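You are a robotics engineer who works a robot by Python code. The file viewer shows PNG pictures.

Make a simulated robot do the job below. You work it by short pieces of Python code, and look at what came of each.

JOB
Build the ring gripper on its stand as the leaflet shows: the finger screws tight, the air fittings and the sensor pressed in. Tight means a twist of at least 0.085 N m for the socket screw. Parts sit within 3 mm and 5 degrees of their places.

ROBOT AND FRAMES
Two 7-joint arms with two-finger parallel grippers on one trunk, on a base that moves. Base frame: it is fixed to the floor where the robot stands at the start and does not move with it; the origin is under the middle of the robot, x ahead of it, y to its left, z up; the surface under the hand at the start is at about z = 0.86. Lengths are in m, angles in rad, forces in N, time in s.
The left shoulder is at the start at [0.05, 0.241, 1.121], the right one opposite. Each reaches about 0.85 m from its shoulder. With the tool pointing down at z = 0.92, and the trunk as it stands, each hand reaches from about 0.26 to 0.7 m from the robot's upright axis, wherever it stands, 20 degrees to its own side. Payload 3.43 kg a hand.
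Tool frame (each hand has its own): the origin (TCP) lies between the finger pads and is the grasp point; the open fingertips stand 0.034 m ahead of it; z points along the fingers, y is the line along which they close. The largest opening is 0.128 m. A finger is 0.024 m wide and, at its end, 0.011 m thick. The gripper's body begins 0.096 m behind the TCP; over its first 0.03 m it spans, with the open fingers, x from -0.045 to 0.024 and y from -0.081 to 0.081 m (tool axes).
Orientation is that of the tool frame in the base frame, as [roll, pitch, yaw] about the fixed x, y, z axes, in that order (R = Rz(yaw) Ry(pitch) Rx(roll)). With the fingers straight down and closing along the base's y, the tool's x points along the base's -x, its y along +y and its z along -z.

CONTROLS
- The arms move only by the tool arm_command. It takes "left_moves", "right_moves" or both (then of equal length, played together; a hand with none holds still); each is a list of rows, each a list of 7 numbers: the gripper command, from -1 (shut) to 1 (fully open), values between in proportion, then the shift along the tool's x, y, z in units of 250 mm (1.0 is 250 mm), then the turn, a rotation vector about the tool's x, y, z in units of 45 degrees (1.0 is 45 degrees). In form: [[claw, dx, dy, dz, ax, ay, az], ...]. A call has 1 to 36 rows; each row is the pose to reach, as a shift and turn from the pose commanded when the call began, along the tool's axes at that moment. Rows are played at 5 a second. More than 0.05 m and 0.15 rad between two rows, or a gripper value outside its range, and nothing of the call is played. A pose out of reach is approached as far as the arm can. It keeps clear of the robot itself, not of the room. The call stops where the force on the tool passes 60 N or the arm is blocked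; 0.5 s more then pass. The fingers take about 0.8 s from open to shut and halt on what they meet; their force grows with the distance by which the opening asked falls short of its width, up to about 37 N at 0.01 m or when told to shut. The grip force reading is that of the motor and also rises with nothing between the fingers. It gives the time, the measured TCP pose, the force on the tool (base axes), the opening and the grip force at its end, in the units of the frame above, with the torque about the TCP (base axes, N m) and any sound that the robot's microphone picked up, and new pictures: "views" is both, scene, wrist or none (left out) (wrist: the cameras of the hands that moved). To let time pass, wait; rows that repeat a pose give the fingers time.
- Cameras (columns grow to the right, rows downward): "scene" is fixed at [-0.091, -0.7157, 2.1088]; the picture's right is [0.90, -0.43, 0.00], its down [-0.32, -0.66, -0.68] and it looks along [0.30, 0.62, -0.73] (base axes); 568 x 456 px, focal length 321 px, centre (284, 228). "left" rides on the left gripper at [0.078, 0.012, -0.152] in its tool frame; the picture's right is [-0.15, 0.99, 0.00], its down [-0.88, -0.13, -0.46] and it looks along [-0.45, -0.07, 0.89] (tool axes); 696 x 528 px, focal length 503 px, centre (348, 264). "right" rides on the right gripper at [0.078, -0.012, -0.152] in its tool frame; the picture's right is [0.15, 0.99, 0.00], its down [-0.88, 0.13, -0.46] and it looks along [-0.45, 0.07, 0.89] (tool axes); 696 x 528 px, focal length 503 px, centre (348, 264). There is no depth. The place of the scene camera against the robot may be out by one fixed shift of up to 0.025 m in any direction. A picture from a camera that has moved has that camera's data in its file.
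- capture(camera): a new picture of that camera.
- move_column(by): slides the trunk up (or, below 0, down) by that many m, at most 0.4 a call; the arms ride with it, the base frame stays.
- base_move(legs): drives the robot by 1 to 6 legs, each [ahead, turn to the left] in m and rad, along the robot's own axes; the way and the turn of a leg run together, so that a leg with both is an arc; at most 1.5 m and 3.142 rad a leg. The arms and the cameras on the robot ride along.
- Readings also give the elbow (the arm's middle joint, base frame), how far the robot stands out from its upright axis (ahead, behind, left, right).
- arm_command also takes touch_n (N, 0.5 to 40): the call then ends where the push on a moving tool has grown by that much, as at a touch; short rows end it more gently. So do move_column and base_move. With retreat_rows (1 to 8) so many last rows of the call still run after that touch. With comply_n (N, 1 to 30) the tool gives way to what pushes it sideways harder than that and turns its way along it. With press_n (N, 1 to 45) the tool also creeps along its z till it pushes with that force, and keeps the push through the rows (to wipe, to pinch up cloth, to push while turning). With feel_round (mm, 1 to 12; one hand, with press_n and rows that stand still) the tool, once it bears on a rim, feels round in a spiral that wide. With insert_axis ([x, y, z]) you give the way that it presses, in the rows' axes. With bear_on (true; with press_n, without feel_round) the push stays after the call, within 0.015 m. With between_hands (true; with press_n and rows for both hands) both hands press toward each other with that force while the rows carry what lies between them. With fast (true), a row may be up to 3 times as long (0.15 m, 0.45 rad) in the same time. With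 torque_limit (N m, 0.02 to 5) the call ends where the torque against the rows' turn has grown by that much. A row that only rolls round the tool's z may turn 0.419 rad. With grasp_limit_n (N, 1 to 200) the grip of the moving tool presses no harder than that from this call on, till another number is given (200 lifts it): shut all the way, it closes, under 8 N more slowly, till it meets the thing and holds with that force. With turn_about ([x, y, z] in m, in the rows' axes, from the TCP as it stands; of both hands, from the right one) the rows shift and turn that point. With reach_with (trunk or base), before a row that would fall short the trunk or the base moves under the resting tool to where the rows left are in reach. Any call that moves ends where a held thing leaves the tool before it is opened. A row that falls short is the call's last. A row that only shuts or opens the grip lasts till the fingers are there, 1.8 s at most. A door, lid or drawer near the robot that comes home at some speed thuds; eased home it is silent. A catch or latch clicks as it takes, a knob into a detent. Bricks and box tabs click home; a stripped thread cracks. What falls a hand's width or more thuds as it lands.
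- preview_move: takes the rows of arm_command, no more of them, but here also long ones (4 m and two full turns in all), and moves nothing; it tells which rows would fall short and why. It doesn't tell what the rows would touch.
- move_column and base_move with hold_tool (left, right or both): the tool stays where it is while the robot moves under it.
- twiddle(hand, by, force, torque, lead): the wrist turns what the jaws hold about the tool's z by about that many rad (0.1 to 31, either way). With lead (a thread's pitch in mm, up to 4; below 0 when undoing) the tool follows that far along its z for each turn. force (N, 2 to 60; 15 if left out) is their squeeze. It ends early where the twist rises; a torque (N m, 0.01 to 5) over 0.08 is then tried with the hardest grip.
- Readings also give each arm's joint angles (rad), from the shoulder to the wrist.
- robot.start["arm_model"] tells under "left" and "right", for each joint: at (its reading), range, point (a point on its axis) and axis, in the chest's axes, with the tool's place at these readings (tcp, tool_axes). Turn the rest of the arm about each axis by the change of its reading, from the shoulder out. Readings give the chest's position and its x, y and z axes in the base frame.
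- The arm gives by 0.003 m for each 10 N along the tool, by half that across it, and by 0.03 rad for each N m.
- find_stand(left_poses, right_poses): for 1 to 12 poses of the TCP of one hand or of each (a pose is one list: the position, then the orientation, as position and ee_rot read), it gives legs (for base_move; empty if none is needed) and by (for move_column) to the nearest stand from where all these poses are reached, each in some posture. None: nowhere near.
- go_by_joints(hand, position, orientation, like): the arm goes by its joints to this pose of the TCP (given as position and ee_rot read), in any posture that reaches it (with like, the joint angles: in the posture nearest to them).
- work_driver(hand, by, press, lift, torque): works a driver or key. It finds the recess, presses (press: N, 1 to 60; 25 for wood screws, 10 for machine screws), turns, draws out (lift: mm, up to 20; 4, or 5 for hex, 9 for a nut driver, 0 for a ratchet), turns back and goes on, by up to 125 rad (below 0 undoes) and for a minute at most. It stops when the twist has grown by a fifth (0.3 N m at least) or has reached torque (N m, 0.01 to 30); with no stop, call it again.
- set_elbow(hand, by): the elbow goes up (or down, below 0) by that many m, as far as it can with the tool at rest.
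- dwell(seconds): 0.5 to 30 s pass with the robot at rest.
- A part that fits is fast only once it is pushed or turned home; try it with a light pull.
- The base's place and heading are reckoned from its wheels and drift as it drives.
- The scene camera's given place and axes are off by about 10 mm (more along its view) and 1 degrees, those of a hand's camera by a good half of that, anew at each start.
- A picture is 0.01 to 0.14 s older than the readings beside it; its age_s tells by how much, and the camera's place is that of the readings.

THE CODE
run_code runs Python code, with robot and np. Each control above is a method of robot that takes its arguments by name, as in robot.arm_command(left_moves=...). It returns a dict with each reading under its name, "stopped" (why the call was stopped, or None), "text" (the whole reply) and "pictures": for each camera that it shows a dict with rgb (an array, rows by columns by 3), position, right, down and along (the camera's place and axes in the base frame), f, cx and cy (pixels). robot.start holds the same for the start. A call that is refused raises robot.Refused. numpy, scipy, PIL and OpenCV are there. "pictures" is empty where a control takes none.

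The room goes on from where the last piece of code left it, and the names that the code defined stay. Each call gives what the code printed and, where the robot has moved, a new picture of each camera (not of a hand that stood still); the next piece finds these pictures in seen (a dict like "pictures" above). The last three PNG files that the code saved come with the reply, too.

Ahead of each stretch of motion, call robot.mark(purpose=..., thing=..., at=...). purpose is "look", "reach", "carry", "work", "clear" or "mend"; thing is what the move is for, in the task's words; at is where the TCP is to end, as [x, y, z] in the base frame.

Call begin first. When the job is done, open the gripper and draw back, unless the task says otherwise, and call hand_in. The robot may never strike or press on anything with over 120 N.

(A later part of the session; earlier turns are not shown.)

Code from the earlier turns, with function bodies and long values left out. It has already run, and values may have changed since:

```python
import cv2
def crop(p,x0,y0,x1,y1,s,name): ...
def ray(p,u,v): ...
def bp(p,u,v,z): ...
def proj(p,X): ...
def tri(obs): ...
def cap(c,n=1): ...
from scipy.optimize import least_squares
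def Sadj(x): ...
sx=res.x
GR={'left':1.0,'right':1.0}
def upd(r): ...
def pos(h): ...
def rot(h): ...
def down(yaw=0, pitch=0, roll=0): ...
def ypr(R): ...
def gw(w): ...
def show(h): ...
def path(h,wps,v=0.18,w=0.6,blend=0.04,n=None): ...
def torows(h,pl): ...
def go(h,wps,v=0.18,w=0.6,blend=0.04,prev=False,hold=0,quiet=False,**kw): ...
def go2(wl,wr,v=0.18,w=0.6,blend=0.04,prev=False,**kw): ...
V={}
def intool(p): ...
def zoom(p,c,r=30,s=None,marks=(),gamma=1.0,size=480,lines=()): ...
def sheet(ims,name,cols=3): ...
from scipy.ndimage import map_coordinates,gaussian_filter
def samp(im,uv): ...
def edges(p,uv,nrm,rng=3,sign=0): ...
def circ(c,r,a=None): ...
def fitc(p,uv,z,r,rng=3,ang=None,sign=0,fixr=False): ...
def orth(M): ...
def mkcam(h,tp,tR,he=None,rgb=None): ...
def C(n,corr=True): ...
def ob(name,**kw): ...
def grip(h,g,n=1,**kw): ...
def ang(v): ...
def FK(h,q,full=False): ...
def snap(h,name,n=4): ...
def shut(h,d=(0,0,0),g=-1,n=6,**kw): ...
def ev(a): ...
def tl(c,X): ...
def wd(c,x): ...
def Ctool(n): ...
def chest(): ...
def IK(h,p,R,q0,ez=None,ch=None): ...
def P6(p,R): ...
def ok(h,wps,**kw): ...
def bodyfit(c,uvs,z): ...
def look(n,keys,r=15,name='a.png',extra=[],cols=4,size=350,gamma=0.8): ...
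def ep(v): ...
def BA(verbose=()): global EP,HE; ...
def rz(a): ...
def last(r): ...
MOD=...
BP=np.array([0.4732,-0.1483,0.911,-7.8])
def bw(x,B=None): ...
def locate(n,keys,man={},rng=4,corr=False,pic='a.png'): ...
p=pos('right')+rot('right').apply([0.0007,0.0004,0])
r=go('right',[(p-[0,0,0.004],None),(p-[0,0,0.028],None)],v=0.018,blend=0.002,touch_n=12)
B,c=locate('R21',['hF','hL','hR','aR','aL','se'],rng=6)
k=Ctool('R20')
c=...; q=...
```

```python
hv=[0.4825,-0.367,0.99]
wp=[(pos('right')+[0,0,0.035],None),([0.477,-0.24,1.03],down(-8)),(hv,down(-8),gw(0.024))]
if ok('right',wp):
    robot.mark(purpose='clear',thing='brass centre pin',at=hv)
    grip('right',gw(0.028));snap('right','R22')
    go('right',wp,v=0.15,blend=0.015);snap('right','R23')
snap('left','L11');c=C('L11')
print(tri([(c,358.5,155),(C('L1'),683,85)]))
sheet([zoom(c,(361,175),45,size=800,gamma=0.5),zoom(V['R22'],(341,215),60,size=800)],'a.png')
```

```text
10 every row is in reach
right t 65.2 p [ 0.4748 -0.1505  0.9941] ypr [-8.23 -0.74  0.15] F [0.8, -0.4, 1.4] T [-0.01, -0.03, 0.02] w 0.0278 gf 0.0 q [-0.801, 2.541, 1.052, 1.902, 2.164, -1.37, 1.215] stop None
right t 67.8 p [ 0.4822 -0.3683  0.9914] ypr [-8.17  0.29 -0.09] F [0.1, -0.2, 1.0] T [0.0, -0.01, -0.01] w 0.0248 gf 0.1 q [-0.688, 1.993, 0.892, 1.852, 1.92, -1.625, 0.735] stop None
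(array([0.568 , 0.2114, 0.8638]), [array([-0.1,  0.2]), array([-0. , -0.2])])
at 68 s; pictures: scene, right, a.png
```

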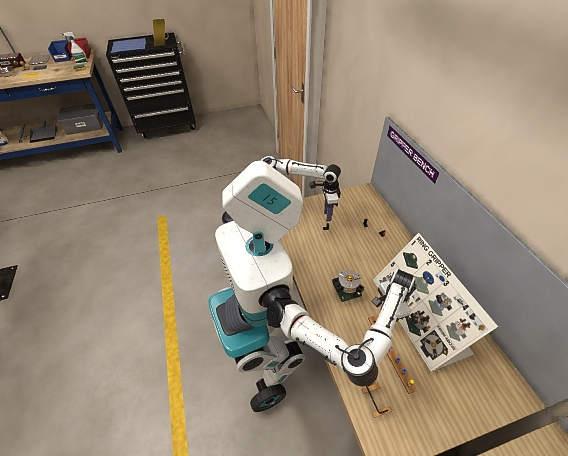

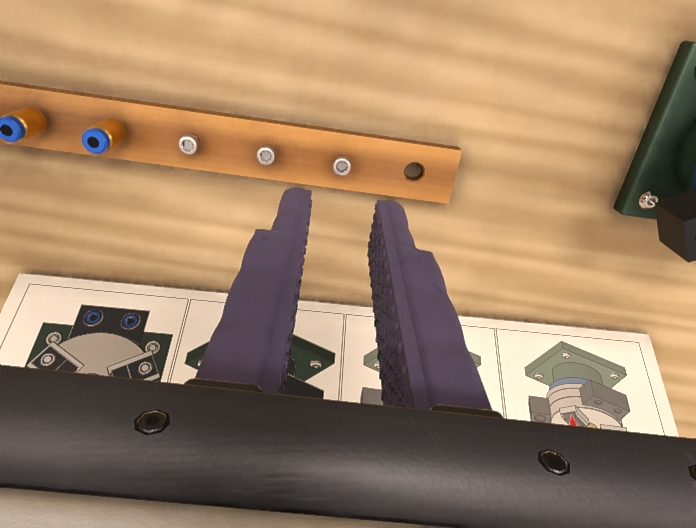

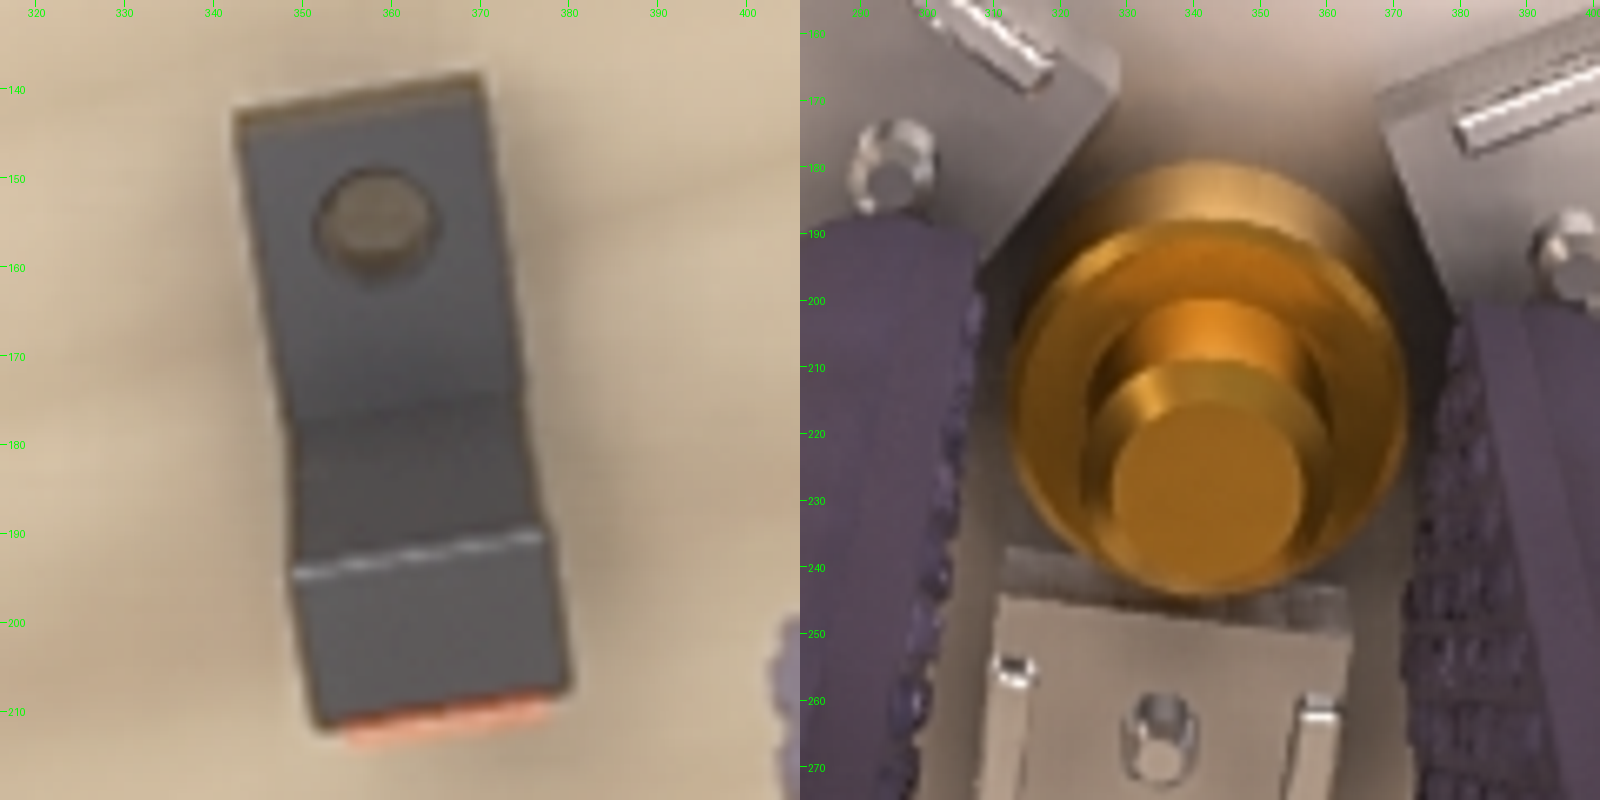

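```python
def fpts(D):
    w,a,t,b,H,d=D  # finger frame: origin under the screw hole, x toward the pad
    return {'e0R':[-a,-w/2,0],'e0L':[-a,w/2,0],'e1R':[-a,-w/2,t],'e1L':[-a,w/2,t],'h':[0,0,t],'kR':[b,-w/2,t],'kL':[b,w/2,t],'tR':[b,-w/2,H],'tL':[b,w/2,H],'pR':[b+d,-w/2,H],'pL':[b+d,w/2,H],'p0R':[b+d,-w/2,0],'p0L':[b+d,w/2,0]}
o=dict(e0R=(342.2,142.2),e0L=(370.4,138.0),e1R=(342.6,145.2),e1L=(370.8,141),h=(358.3,155.6),kR=(348.2,178.2),kL=(375.5,174),tR=(348.6,194.8),tL=(377.9,190.1),pR=(351.3,213),pL=(380.8,208.3))
o1=dict(e0R=(657.8,82.3),e0L=(684.8,65),e1R=(666.5,84.3),h=(683,85.2),kR=(677.5,110.5))
def ff(x):
    P_=fpts(x[3:9]);return np.concatenate([proj(cc,np.r_[x[:2]+dd,0.8597]+rz(x[2]).apply(P_[k]))-oo[k] for cc,oo,dd in((c,o,0),(C('L1'),o1,x[9:])) for k in oo])
s=least_squares(ff,[0.567,0.21,-19,.016,.007,.006,.011,.035,.011,0,0],x_scale=[1e-3,1e-3,1]+[1e-3]*8);print(s.x,abs(s.fun).max())
FD=s.x[3:9];F3=s.x[:3]
```

```text
[  0.5672   0.2117 -17.1848   0.0154   0.0066   0.0077   0.0117   0.0353   0.01    -0.0009  -0.0013] 0.6213325548050079
at 68 s; pictures: none, as the robot has not moved
```

```python
tg=np.r_[F3[:2],0.912]+ev(F3[2])*0.0168
robot.mark(purpose='reach',thing='first finger',at=list(tg))
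go('left',[(tg+[0,0,0.035],down(F3[2]),gw(0.032)),(tg,None)],v=0.1)
snap('left','L12')
FE=[('e0R','e0L'),('e1R','kR'),('e1L','kL'),('kR','tR'),('kL','tL'),('tR','pR'),('tL','pL'),('tR','tL'),('pR','pL')]
def fdraw(c,F,z=0.8597,r=60,size=600):
    P_=fpts(FD);w=lambda k:np.r_[F[:2],z]+rz(F[2]).apply(P_[k])
    return zoom(c,proj(c,(w('e0R')+w('pL'))/2),r,size=size,gamma=0.5,lines=[proj(c,[w(a),w(b)]) for a,b in FE]+[proj(c,circ(w('h'),0.0038))])
fdraw(C('L12'),F3).save('a.png')
```

```text
left t 69.4 p [0.5822 0.2062 0.9149] ypr [-17.28  -0.     0.03] F [0.2, 0.0, -0.8] T [-0.01, -0.01, 0.04] w 0.0322 gf 0.1 q [1.749, 0.688, -1.682, 1.555, 1.707, -1.574, 0.56] stop None
at 69 s; pictures: scene, left, a.png
```

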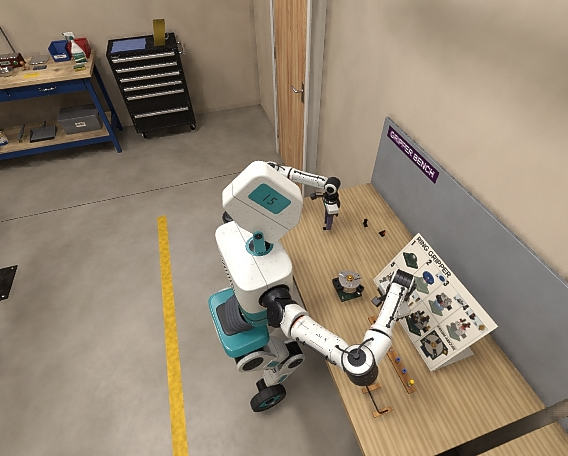

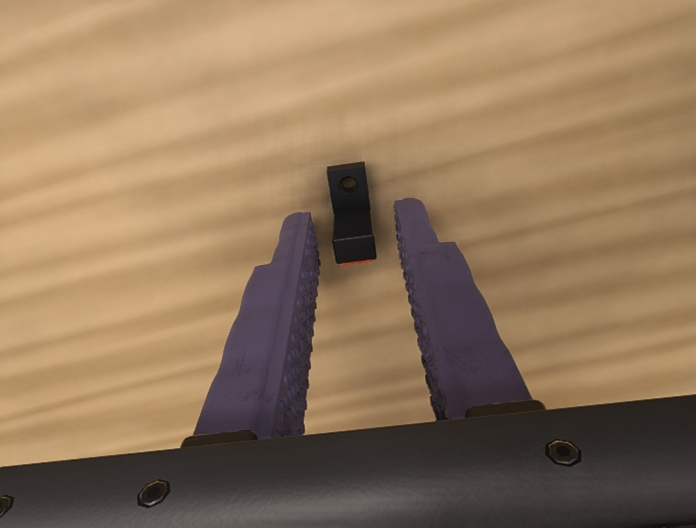

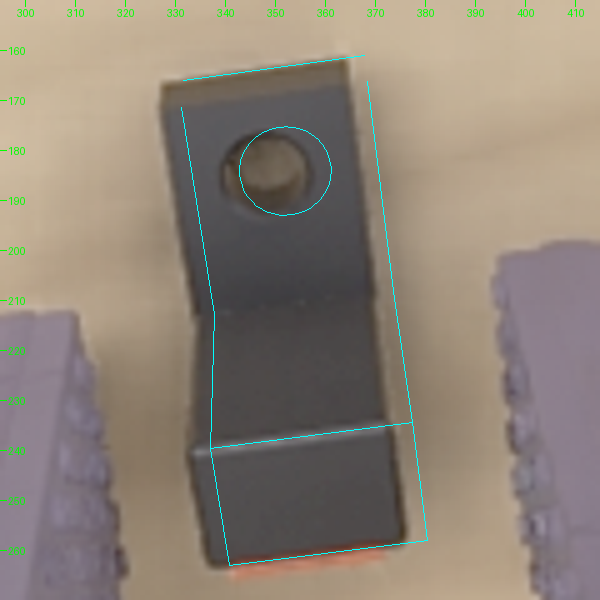

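```python
def ffit(c,F,z,E=None,rng=5,hole=True):
    P_=fpts(FD);E=E or [('e0R','e0L'),('e1R','kR'),('e1L','kL'),('kR','tR'),('kL','tL'),('tR','pR'),('tL','pL')]
    F=np.array(F,float)
    def pts(F): 
        w=lambda k:np.r_[F[:2],z]+rz(F[2]).apply(P_[k]);uv=[];nn=[]
        for a,b in E:
            A,B_=proj(c,[w(a),w(b)]);d=(B_-A)/np.linalg.norm(B_-A)
            for t in np.linspace(.15,.85,8): uv.append(A+t*(B_-A));nn.append([-d[1],d[0]])
        return np.array(uv),np.array(nn)
    for rg in(rng,2,1.5):
        uv,nn=pts(F);e,g=edges(c,uv,nn,rg);wt=np.minimum(g/np.median(g),1)
        s=least_squares(lambda F:wt*((pts(F)[0]-e)*nn).sum(1),F,x_scale=[1e-3,1e-3,1],loss='cauchy',f_scale=0.7);F=s.x
    return F
c=C('L12');F=ffit(c,F3,0.8597);d=np.r_[F[:2],0.913]+ev(F[2])*0.0168-c['tp'];print(F,d)
def shut(h,d=(0,0,0),g=-1,n=4,dyaw=0,**kw):
    Ri=rot(h).inv();d=list(Ri.apply(d)/0.25)+list(Ri.apply([0,0,dyaw/45]))
    r=upd(robot.arm_command(**{h+'_moves':[[GR[h]]+d]+[[g]+d]*n},**kw));GR[h]=g;show(h);return r
shut('left',d)
snap('left','L13');k=Ctool('L13');FH=ffit(k,[-0.0168,0,0],-0.0533,E=[('e0R','e0L'),('e1R','kR'),('e1L','kL'),('pR','pL')],rng=3);print(FH)
fdraw(k,FH,-0.0533).save('a.png')
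```

```text
[  0.5665   0.2101 -16.7637] [ 0.0004 -0.001  -0.0019]
left t 70.9 p [0.5834 0.2046 0.9107] ypr [-17.28   0.06   0.03] F [0.3, 0.3, -0.5] T [0.01, 0.02, -0.01] w 0.0151 gf 37.2 q [1.744, 0.682, -1.682, 1.553, 1.705, -1.571, 0.562] stop None
[-0.017  -0.0003  0.1994]
at 71 s; pictures: scene, left, a.png
```

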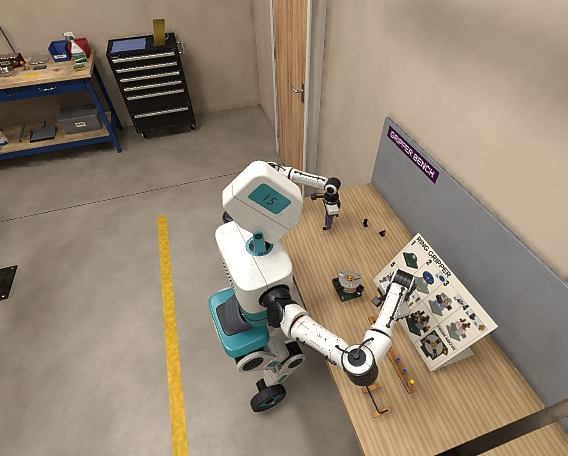

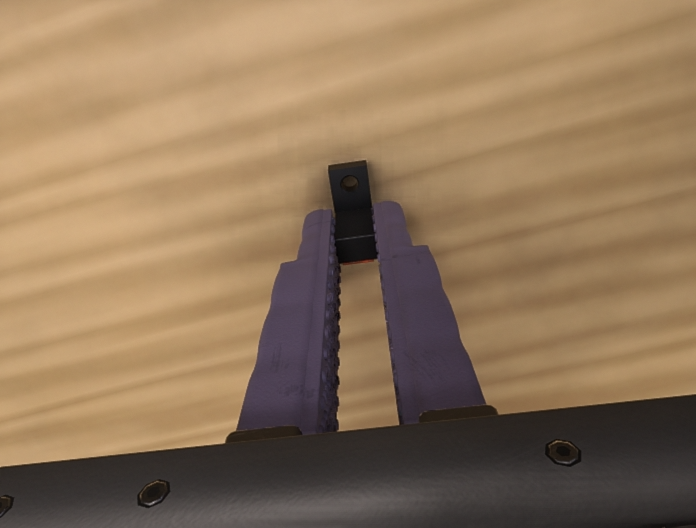

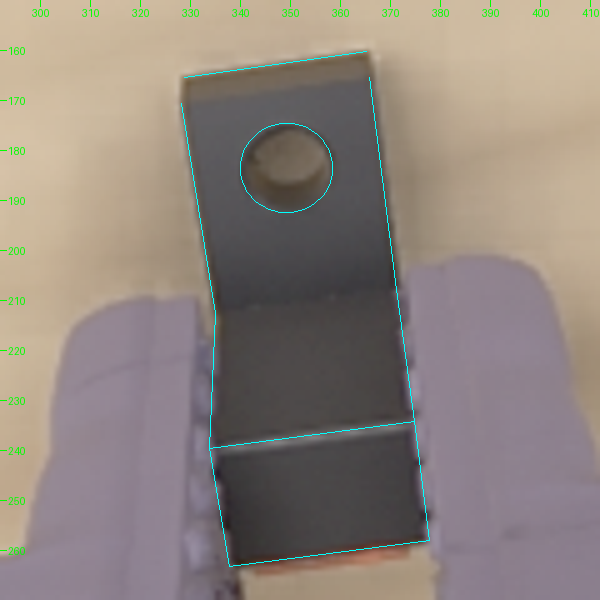

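```python
tL=bw(ev(120)*0.023+[0,0,0.042+0.053]);ax=np.array([0.074,-0.001,0])
pre=ax+rz(42).apply(tL-ax);pre[2]=1.045
wp=[(pos('left')+[-0.01,0,0.04],None),(pre,down(-26))]
if ok('left',wp):
    robot.mark(purpose='carry',thing='first finger',at=list(tL))
    go('left',wp,v=0.17)
    r=upd(robot.base_move(legs=[[0,-np.radians(42)]]));print(r['text'])
    snap('left','L14');snap('right','R24');snap('scene','S4')
```

```text
8 every row is in reach
left t 72.9 p [0.448  0.1662 1.0446] ypr [-26.22   0.11  -0.15] F [0.5, -0.5, -0.3] T [0.0, 0.0, -0.02] w 0.0151 gf 37.1 q [2.03, 0.75, -1.518, 1.939, 2.025, -1.78, 0.789] stop None
time_s: 75.3
left_position: [0.4641, -0.1303, 1.0459]
left_ee_rot: [-3.139, 0.002, 1.943]
left_ft_force: [-0.1, 0.1, -0.3]
left_ft_torque: [0.0, -0.02, 0.01]
left_gripper_width: 0.0151
left_gripper_force: 37.4
left_joint angles: [2.03, 0.75, -1.518, 1.937, 2.023, -1.78, 0.787]
left_elbow: [0.5656, 0.1429, 1.2079]
right_position: [0.129, -0.5466, 0.9917]
right_ee_rot: [-3.141, 0.005, 2.261]
right_ft_force: [-0.1, 0.3, -0.5]
right_ft_torque: [-0.01, 0.0, 0.03]
right_gripper_width: 0.0248
right_gripper_force: 0.0
right_joint angles: [-0.688, 1.993, 0.89, 1.852, 1.92, -1.621, 0.735]
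right_elbow: [-0.1674, -0.4837, 1.2029]
trunk travel left (down, up): [-0.274, 0.127]
robot x, y, heading: [0.0731, -0.0017, -0.747]
stands out: [0.455, 0.28, 0.498, 0.587]
chest position: [0.0744, -0.0012, 1.1027]
chest axes: [[0.7375, -0.6753, -0.0001], [0.6753, 0.7375, -0.0003], [0.0003, 0.0001, 1.0]]
at 75 s; pictures: scene, right, left
```

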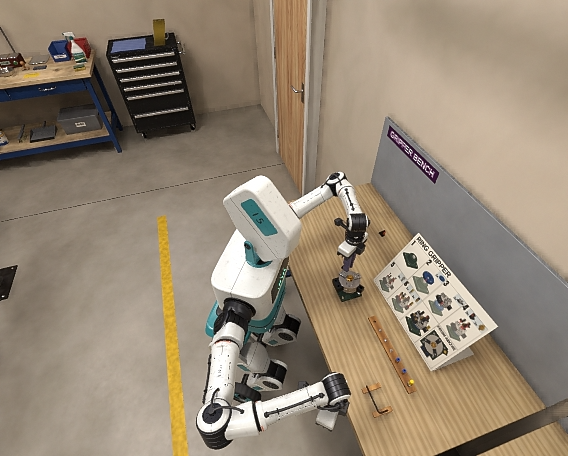

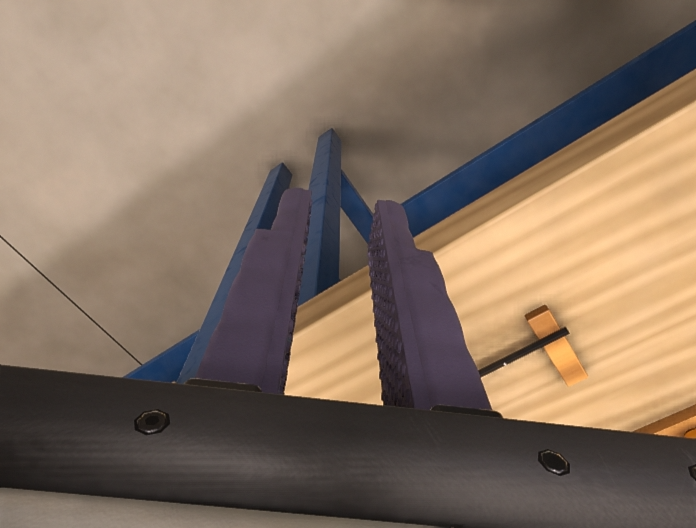

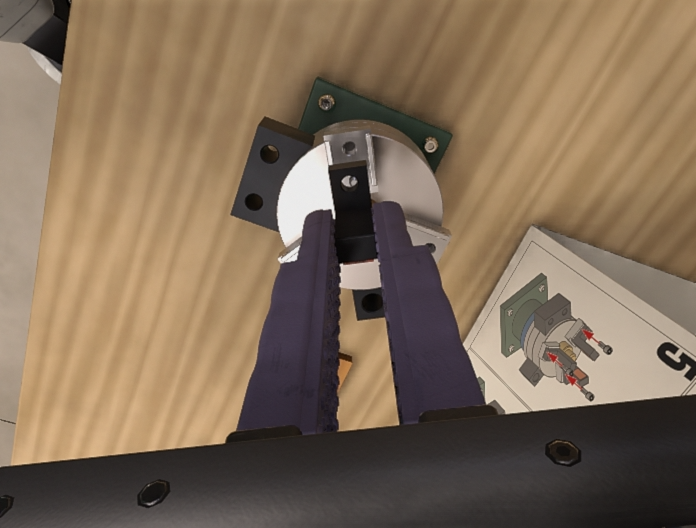

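```python
B,c=locate('L14',['hL','aR','aL','se'],dict(hL=(349,148.5),aL=(269.5,154),aR=(254,201.5),se=(371.5,301.5)))
k=Ctool('L14');FH=ffit(k,FH,-0.0533,E=[('e0R','e0L'),('e1R','kR'),('e1L','kL'),('pR','pL')],rng=3);print(FH)
def ftarget(B,jaw,FH,zb,dz=0):
    # tool pose that puts the held finger's hole over the jaw's hole
    yaw=B[3]+jaw+180-FH[2];h=bw(ev(jaw)*0.04+[0,0,0.042],B)
    return h-rz(yaw).apply([FH[0],FH[1],zb])+[0,0,dz],yaw
print(ftarget(B,120,FH,-0.0533),pos('left'),ypr(rot('left')))
```

```text
L14 body [ 0.4722 -0.1492  0.912  -7.9457] res px {'hL': [-0.4, 0.7], 'aL': [0.0, -0.3], 'aR': [0.1, -0.4], 'se': [0.3, 0.1]} {'hL': 3.2, 'aR': 4.9, 'aL': 5.0, 'se': 6.5}
[-0.0159 -0.0001 -0.4817]
(array([ 0.4634, -0.1267,  1.0073]), np.float64(292.5359431709752)) [ 0.4641 -0.1303  1.0459] [-68.6743   0.1146  -0.1485]
at 75 s; pictures: a.png
```

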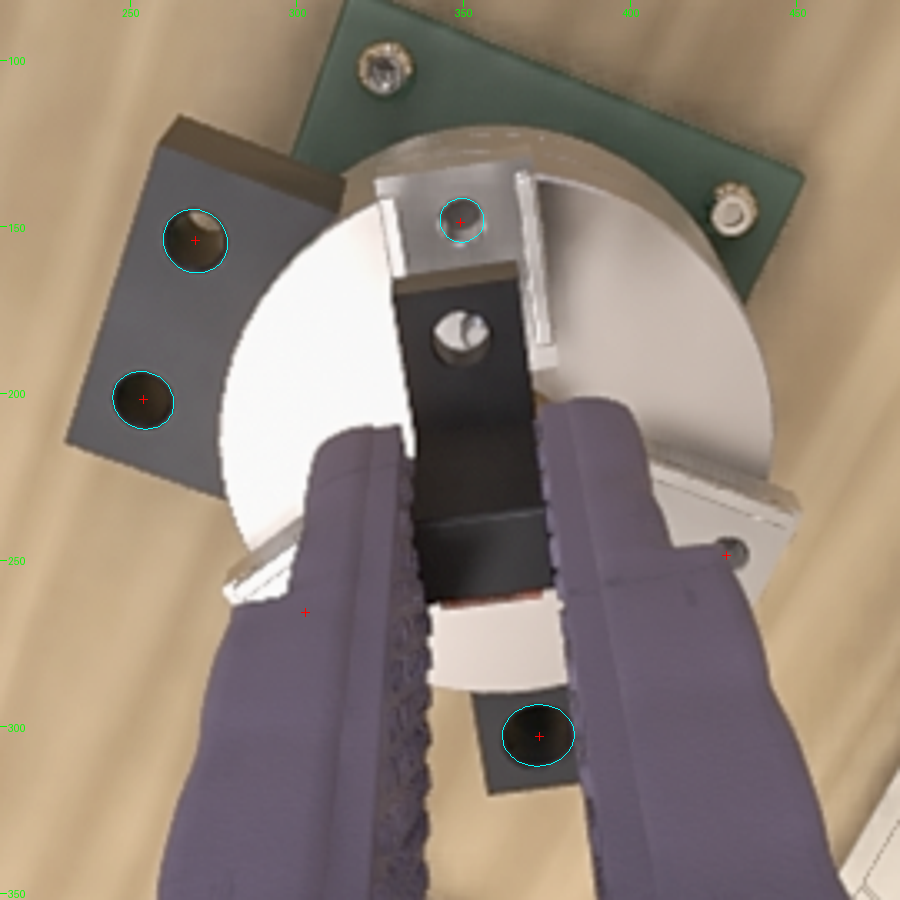

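```python
FH=np.array([-0.017,-0.0002,0.1])
B,c=locate('L14',['hL','aR','aL','se'],dict(hL=(349,148.5),aL=(269.5,154),aR=(254,201.5),se=(371.5,301.5),hF=(429.7,247.8)),pic=None)
p,yw=ftarget(B,120,FH,-0.0533);print(p,yw)
r=go('left',[(p+[0,0,0.02],down(yw)),(p-[0,0,0.006],None)],v=0.022,blend=0.004,touch_n=8);last(r)
snap('left','L15');B,c=locate('L15',['aR','aL','se'],rng=7);print(ftarget(B,120,FH,-0.0533))
```

```text
L14 body [ 0.4722 -0.1489  0.9122 -7.7414] res px {'hL': [-0.5, 0.4], 'aL': [-0.0, -0.4], 'aR': [0.2, -0.4], 'se': [0.9, -0.2], 'hF': [-0.2, 0.5]} {'hL': 3.2, 'aR': 4.9, 'aL': 5.0, 'se': 6.5}
[ 0.4637 -0.1276  1.0075] 292.158580943708
left t 78.5 p [ 0.4635 -0.1284  1.0061] ypr [-67.64   0.17  -0.03] F [0.8, -0.8, 0.0] T [0.05, 0.0, 0.0] w 0.0151 gf 37.2 q [1.96, 0.784, -1.548, 2.014, 1.95, -1.716, 0.824] stop stopped in row 13 (left hand): the force on the tool changed by as much as was asked; the commanded pose now lies on the row's line, as far along as the tool got
left joints allow a turn about the tool's z of: [3.84, -2.269]
stopped in row 13 (left hand): the force on the tool changed by as much as was asked; the commanded pose now lies on the row's line, as far along as the tool got
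L15 body [ 0.4721 -0.1501  0.9103 -7.8117] res px {'aR': [0.2, -0.2], 'aL': [-0.2, 0.1], 'se': [0.0, 0.2]} {'aR': 4.9, 'aL': 5.0, 'se': 6.3}
(array([ 0.4635, -0.1288,  1.0056]), np.float64(292.0883154690315))
at 78 s; pictures: scene, left, a.png
```

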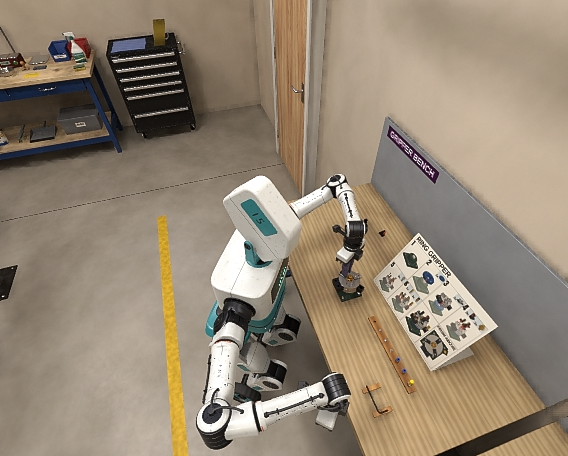

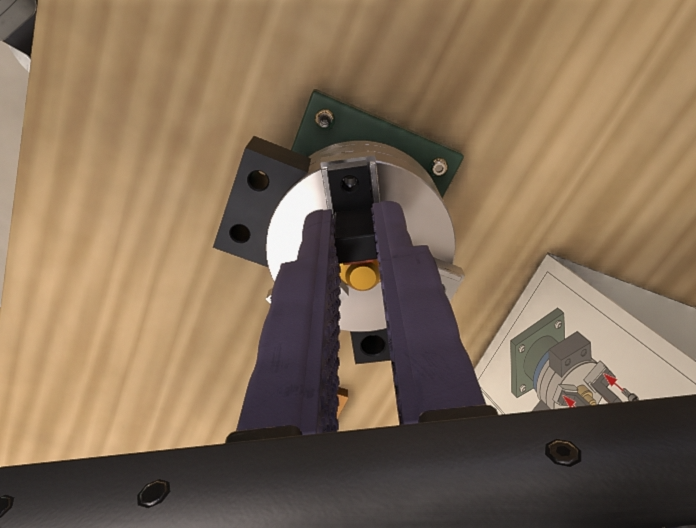

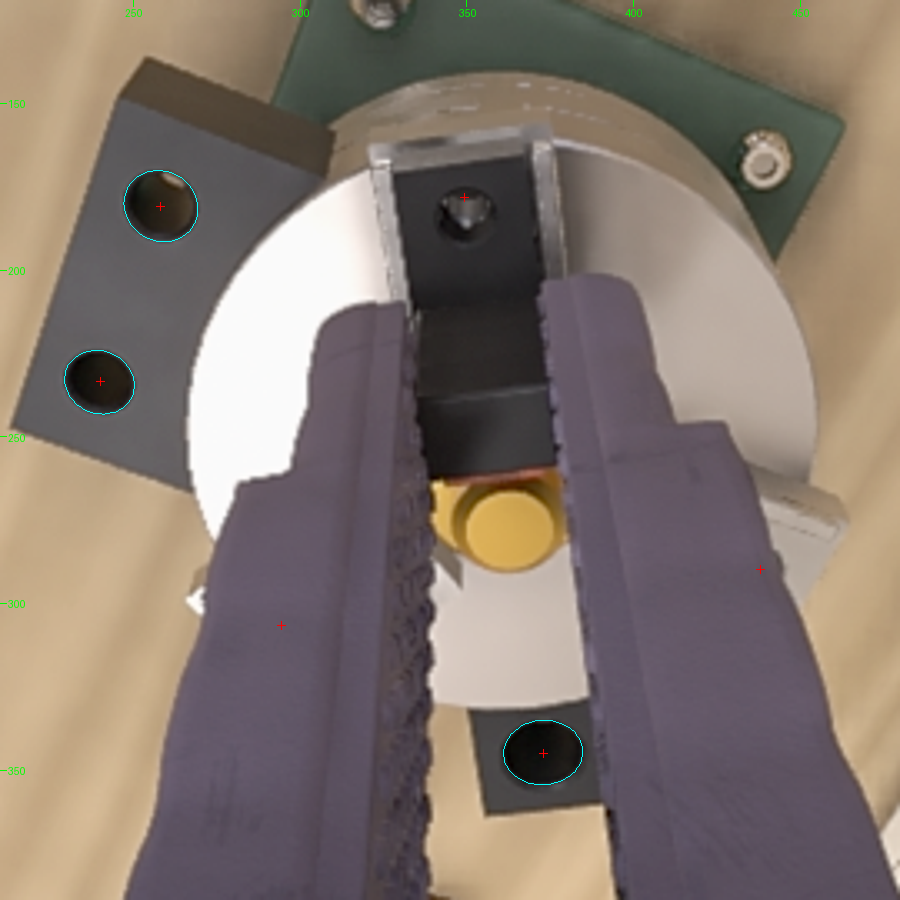

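```python
S=V['S1'];S2=Sadj(sx)
def render(c,F,x0,y0,n,ss=8):
    w,a,t,b,H,d=FD;I=np.zeros((n*ss,n*ss,2),np.float32)
    W=lambda p:np.r_[F[:2],0.8597]+rz(F[2]).apply(p)
    def poly(ps,ch,val):
        uv=(proj(c,W(np.array(ps)))-[x0,y0])*ss;hull=cv2.convexHull((uv*16).astype(np.int32));m=np.zeros((n*ss,n*ss),np.uint8);cv2.fillConvexPoly(m,hull,1,shift=4);I[m>0]=val
    poly([[x,y,z] for x in(-a,b+d) for y in(-w/2,w/2) for z in(0,t)],0,(1,0));poly([[x,y,z] for x in(b,b+d) for y in(-w/2,w/2) for z in(0,H)],0,(1,0))
    if ev(F[2])@(c['position']-W([0,0,0]))>0: poly([[x,y,z] for x in(b+d,b+d+.001) for y in(-.006,.006) for z in(H-.017,H-.001)],1,(0,1))
    return gaussian_filter(I.reshape(n,ss,n,ss,2).mean((1,3)),(.4,.4,0))
FAR={}
for nm,u,v in(('f1',365,223),('f2',382,233)):
    x0,y0=u-9,v-9;T=S['rgb'][y0:y0+18,x0:x0+18].astype(float);bg=np.median(T.reshape(-1,3),0);c0=bp(S2,u+.5,v,0.873);out=[]
    def cost(F):
        m=render(S2,F,x0,y0,18);return (((1-m.sum(2,keepdims=True))*bg+m[...,:1]*[10,8,6]+m[...,1:]*[150,55,30]-T)**2).mean()
    from scipy.optimize import minimize
    for yw in range(-180,180,30):
        p0=c0[:2]-ev(yw)[:2]*0.012
        s=minimize(lambda x:cost([x[0]*1e-3,x[1]*1e-3,x[2]*5]),[p0[0]*1e3,p0[1]*1e3,yw/5],method='Nelder-Mead',options=dict(initial_simplex=np.array([p0[0]*1e3,p0[1]*1e3,yw/5])+np.vstack([np.zeros(3),np.eye(3)*3]),maxfev=80));out.append((round(s.fun,1),s.x*[1e-3,1e-3,5]))
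    out.sort(key=lambda a:a[0]);print(nm,out[:5]);FAR[nm]=out[0][1]
```

```text
f1 [(np.float64(192.9), array([ 0.7742,  0.1316, 68.7856])), (np.float64(193.5), array([ 0.7736,  0.1322, 65.1378])), (np.float64(194.2), array([ 0.7745,  0.1316, 69.2948])), (np.float64(194.7), array([ 0.7743,  0.1322, 67.9677])), (np.float64(195.0), array([ 0.7745,  0.1321, 67.5602]))]
f2 [(np.float64(165.2), array([  0.8132,   0.056 , -95.1489])), (np.float64(167.3), array([  0.8135,   0.0557, -96.9329])), (np.float64(167.5), array([  0.8134,   0.0557, -96.4334])), (np.float64(167.6), array([  0.813 ,   0.0558, -94.8153])), (np.float64(168.4), array([  0.8133,   0.0559, -95.3431]))]
at 78 s; pictures: none, as the robot has not moved
```

```python
F=FAR['f2'];hv=np.r_[F[:2],0.965]+ev(F[2])*0.0168
wp=[(pos('left')+[0,0,0.045],None),([0.56,-0.06,1.05],down(-75)),(hv,down(F[2]),gw(0.036))]
if ok('left',wp+[(hv-[0,0,0.055],None)]):
    robot.mark(purpose='clear',thing='first finger',at=list(pos('left')+[0,0,0.045]))
    grip('left',gw(0.027));snap('left','L16')
    robot.mark(purpose='reach',thing='second finger',at=list(hv-[0,0,0.052]))
    go('left',wp,v=0.18,blend=0.02);snap('left','L17')
    sheet([fdraw(C('L17'),F),zoom(V['L16'],(352,215),70,size=600,gamma=0.6)],'a.png')
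```

```text
16 every row is in reach
left t 79.2 p [ 0.4635 -0.1285  1.0061] ypr [-67.64   0.17  -0.03] F [0.2, -0.2, 0.9] T [0.0, 0.0, -0.01] w 0.027 gf 0.1 q [1.96, 0.784, -1.548, 2.014, 1.95, -1.716, 0.824] stop None
left t 82.8 p [0.8121 0.0381 0.9663] ypr [-95.09  -0.29   0.15] F [-0.2, 0.2, -0.1] T [0.01, -0.03, 0.01] w 0.036 gf 0.0 q [1.794, 1.016, -1.592, 0.977, 1.567, -1.777, -0.96] stop None
at 83 s; pictures: scene, left, a.png
```

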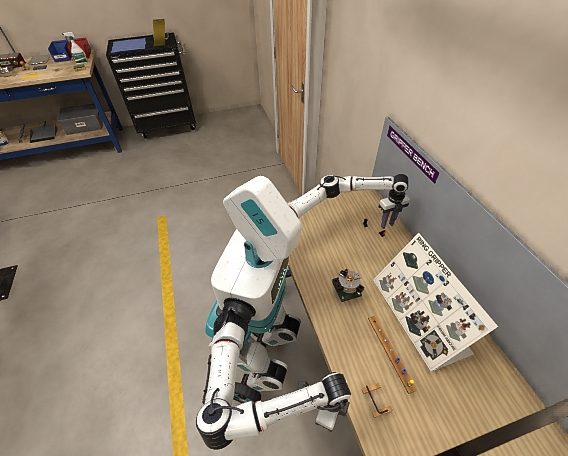

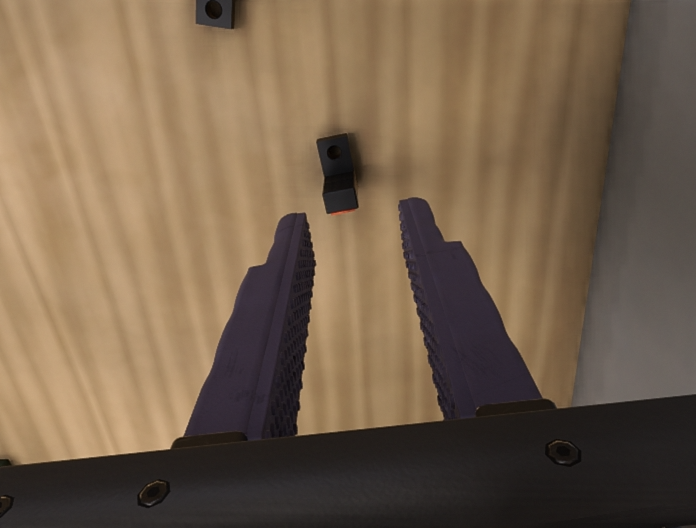

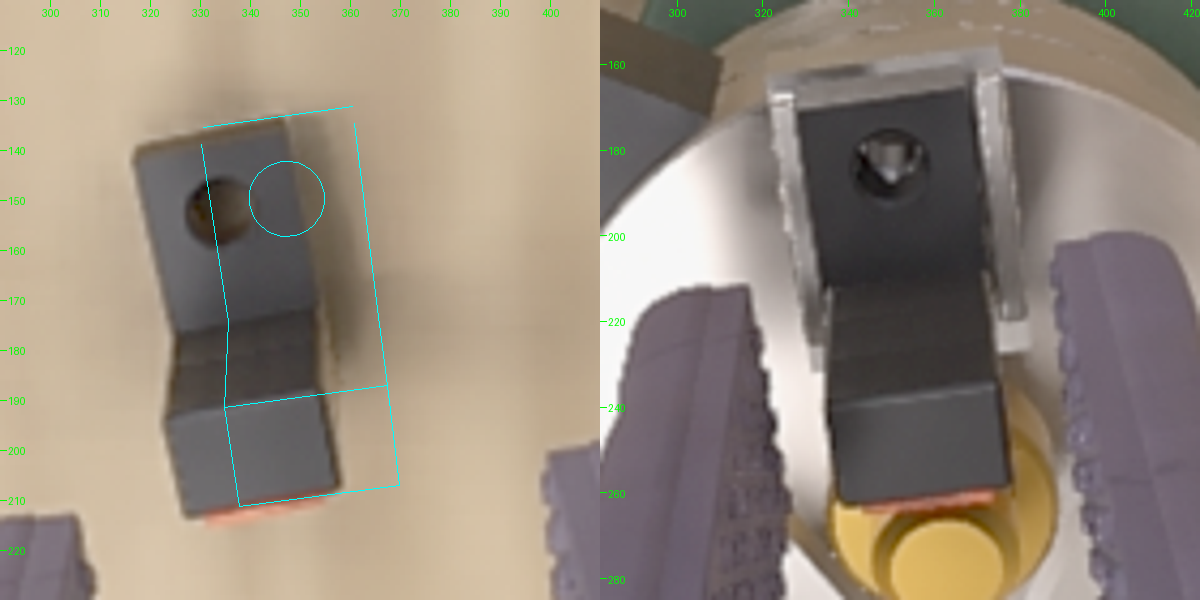

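```python
c=C('L17');F=ffit(c,np.r_[bp(c,334.3,152.3,0.8674)[:2],-91],0.8597);print(F)
h1=bp(c,213,9.5,0.8674);a,b=bp(c,196,24,0.8674),bp(c,232,29,0.8674);FAR['f1']=np.r_[h1[:2],ang(b-a)+90];print(FAR['f1'])
def pickfinger(F,n,flip=False):
    yw=F[2]-(180 if flip else 0);tg=np.r_[F[:2],0.913]+ev(F[2])*0.0168
    go('left',[(tg+[0,0,0.028],down(yw),gw(0.032)),(tg,None)],v=0.08,blend=0.015)
    snap('left',n);c=C(n);F2=ffit(c,F,0.8597,E=FEf if flip else None);d=np.r_[F2[:2],0.913]+ev(F2[2])*0.0168-c['tp'];d[2]=0;print(F2,d)
    top=samp(c['rgb'].astype(float),proj(c,[np.r_[F2[:2],0.895]+ev(F2[2])*0.0168]))[0];print(top)
    I=[fdraw(c,F2)]
    if np.linalg.norm(d)<0.003 and top.max()<80:
        shut('left',d);snap('left',n+'g')
        zb=0.8597-(c['tp'][2]+pos('left')[2]+0.913)/3
        k=Ctool(n+'g');FH=ffit(k,[0.0168,0,180] if flip else [-0.0168,0,0],zb,E=[('p0R','p0L'),('tR','tL'),('p0R','pR'),('p0L','pL')] if flip else [('e0R','e0L'),('e1R','kR'),('e1L','kL'),('pR','pL')],rng=3);print(FH,zb);I.append(fdraw(k,FH,zb))
    else: FH=zb=None
    sheet(I,'a.png');return FH,zb
FH,zb=pickfinger(F,'L18')
```

```text
[  0.8063   0.0563 -90.9156]
[ 0.7688  0.1309 69.8365]
left t 84.3 p [0.8051 0.0409 0.9127] ypr [-91.36  -0.17   0.21] F [-0.4, 0.0, -0.3] T [-0.01, 0.02, 0.03] w 0.033 gf 0.1 q [1.71, 1.079, -1.637, 1.08, 1.6, -1.651, -0.852] stop None
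[  0.8055   0.0571 -91.4244] [-0.     -0.0006  0.    ]
[35.7519 34.     35.0687]
left t 85.8 p [0.8051 0.0409 0.9127] ypr [-91.36  -0.11   0.15] F [-0.1, -0.2, 0.0] T [0.03, -0.02, -0.02] w 0.0152 gf 37.5 q [1.71, 1.079, -1.637, 1.08, 1.6, -1.651, -0.852] stop None
[-0.016  -0.0001  0.0229] -0.053099999999999925
at 86 s; pictures: scene, left, a.png
```

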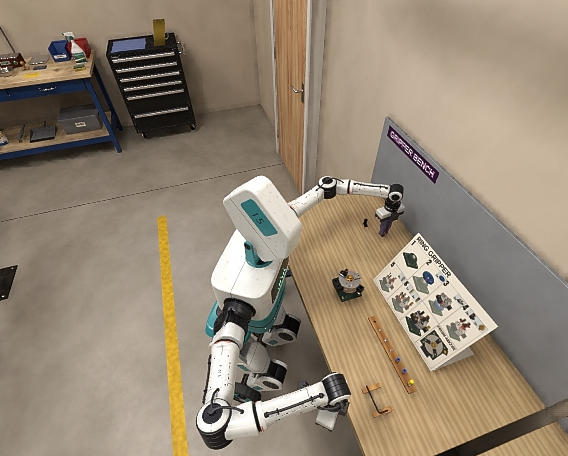

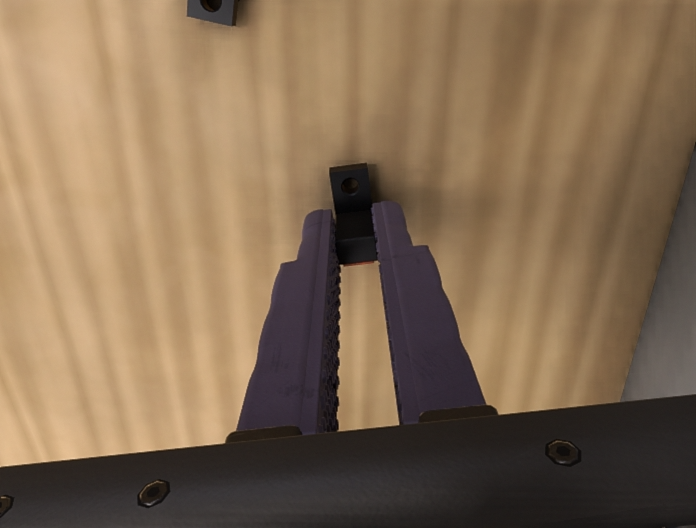

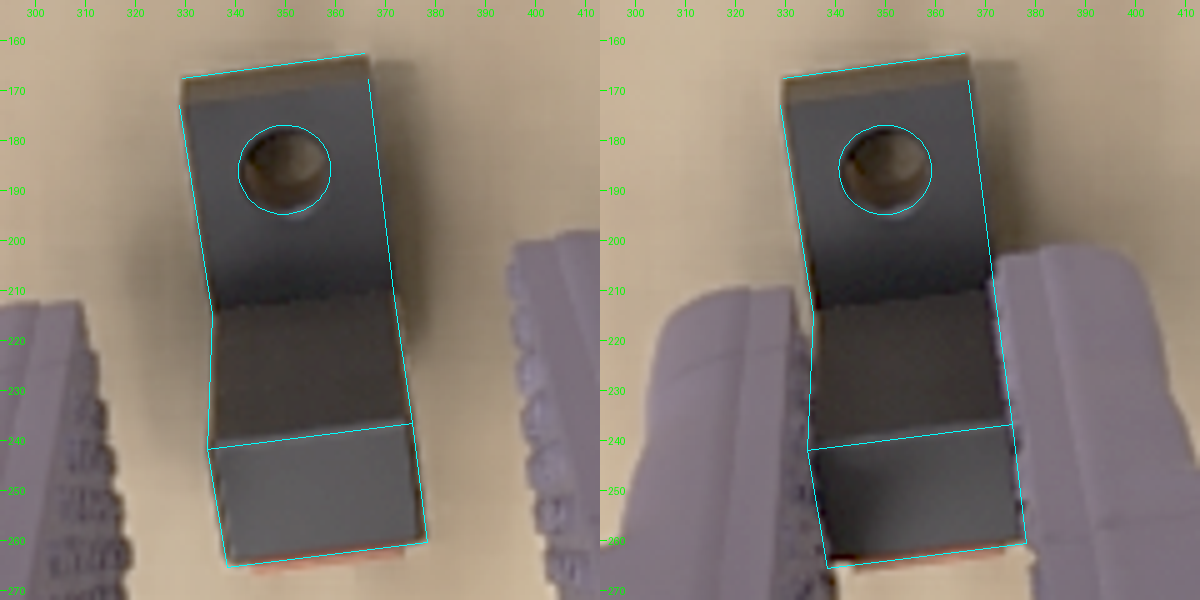

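```python
BP=np.array([0.4722,-0.1495,0.911,-7.8])
p,yw=ftarget(BP,0,FH,zb)
wp=[(pos('left')+[-0.01,0,0.05],down(-97)),(p+[0.025,0.015,0.05],down(yw+3)),(p+[0,0,0.028],down(yw))]
if ok('left',wp+[(p-[0,0,0.005],None)]):
    robot.mark(purpose='carry',thing='second finger',at=list(p))
    go('left',wp,v=0.17,w=0.7,blend=0.02);snap('left','L19')
    B,c=locate('L19',['hF','se'],rng=6);print(ftarget(B,0,FH,zb))
```

```text
19 every row is in reach
left t 89.5 p [ 0.4975 -0.1554  1.0359] ypr [172.61   0.23   0.32] F [0.6, -0.1, -0.3] T [0.01, 0.02, -0.05] w 0.0152 gf 36.9 q [1.941, 0.714, -1.492, 1.801, 1.927, -1.806, -1.388] stop None
L19 body [ 0.5352 -0.131   1.1468 12.1796] res px {'hF': [-0.0, -0.0], 'se': [0.0, 0.0]} {'hF': 3.3, 'se': 7.0}
(array([ 0.5587, -0.126 ,  1.2419]), np.float64(192.15674115838533))
at 89 s; pictures: scene, left, a.png
```

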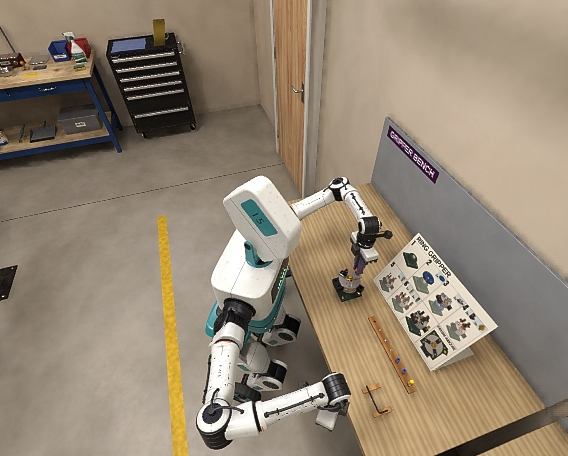

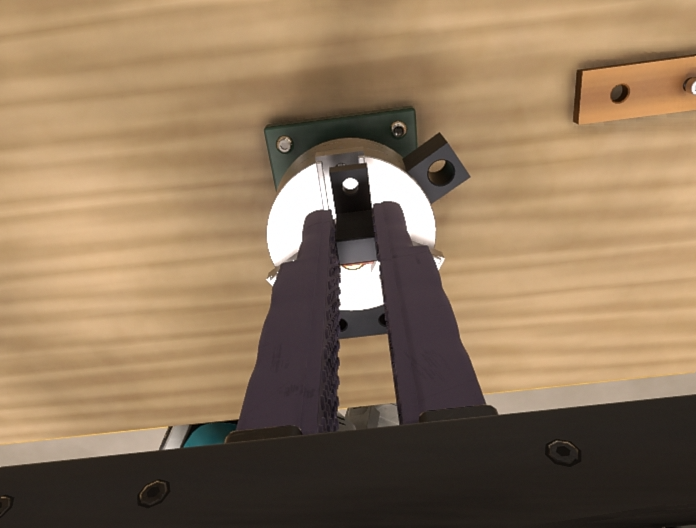

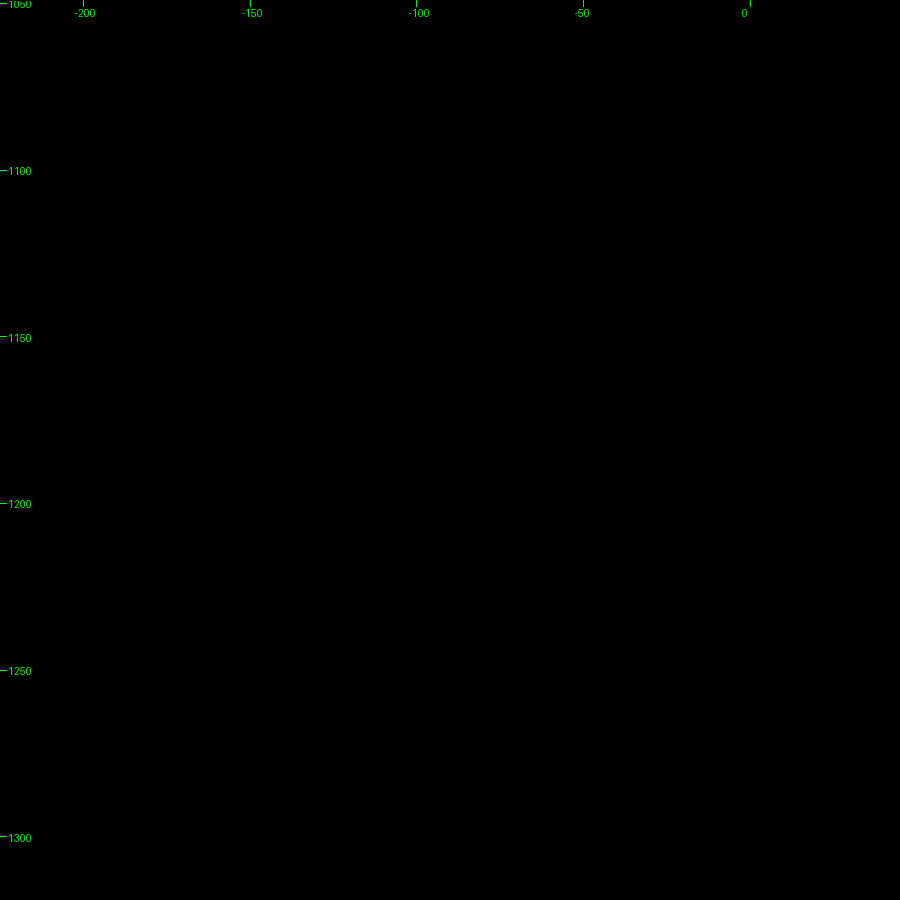

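```python
def seg(a,b,n=6): a,b=np.array(a,float),np.array(b,float);return [(a+t*(b-a),(b-a)) for t in np.linspace(.12,.88,n)]
def arc(c,r,a0,a1,st_=8): return [(np.array(c)+r*ev(a),ev(a+90)) for a in np.arange(a0,a1,st_)]
def jf(a,r,t,z): return ev(a)*r+ev(a+90)*t+[0,0,z]
ED={'rim':arc([0,0,0.0342],0.045,0,360,3),
 'se':arc(MOD['se'][0],0.0065,0,360,20)+seg(jf(-60,.0678,-.011,.0297),jf(-60,.0678,.011,.0297))+seg(jf(-60,.048,.011,.0297),jf(-60,.0678,.011,.0297))+seg(jf(-60,.048,-.011,.0297),jf(-60,.0678,-.011,.0297)),
 'port':seg([-.0655,-.026,.029],[-.0655,.026,.029],12)+seg([-.0655,-.026,.029],[-.04,-.026,.029])+seg([-.0655,.026,.029],[-.04,.026,.029])}
def blines(B):
    L_=[circ([0,0,0.0342],0.045),[jf(-60,r,t,.0297) for r,t in((.044,-.011),(.0678,-.011),(.0678,.011),(.044,.011))],[[-.037,-.026,.029],[-.0655,-.026,.029],[-.0655,.026,.029],[-.037,.026,.029]]]
    L_+=[circ(*MOD[k]) for k in MOD]+[[jf(a,r,t,.042) for r,t in((.016,-.0115),(.048,-.0115),(.048,.0115),(.016,.0115))] for a in(0,120,-120)]
    return [bw(np.array(l),B) for l in L_]
def bdraw(c,B,r=135,size=900,ctr=(-0.008,0,0.04),gamma=0.7,extra=[]): return zoom(c,proj(c,bw(ctr,B)),r,size=size,gamma=gamma,lines=[proj(c,l) for l in blines(B)+extra])
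c=C('L19');bdraw(c,BP,115,1100).save('a.png')
sheet([zoom(c,(440,168),35,gamma=0.6,size=450),zoom(c,(342,168),35,gamma=0.9,size=450),zoom(c,(362,320),35,gamma=0.6,size=450)]+look('L19',['stFL','stFR'],name=None,size=450),'b.png')
```

```text
at 89 s; pictures: a.png, b.png
```

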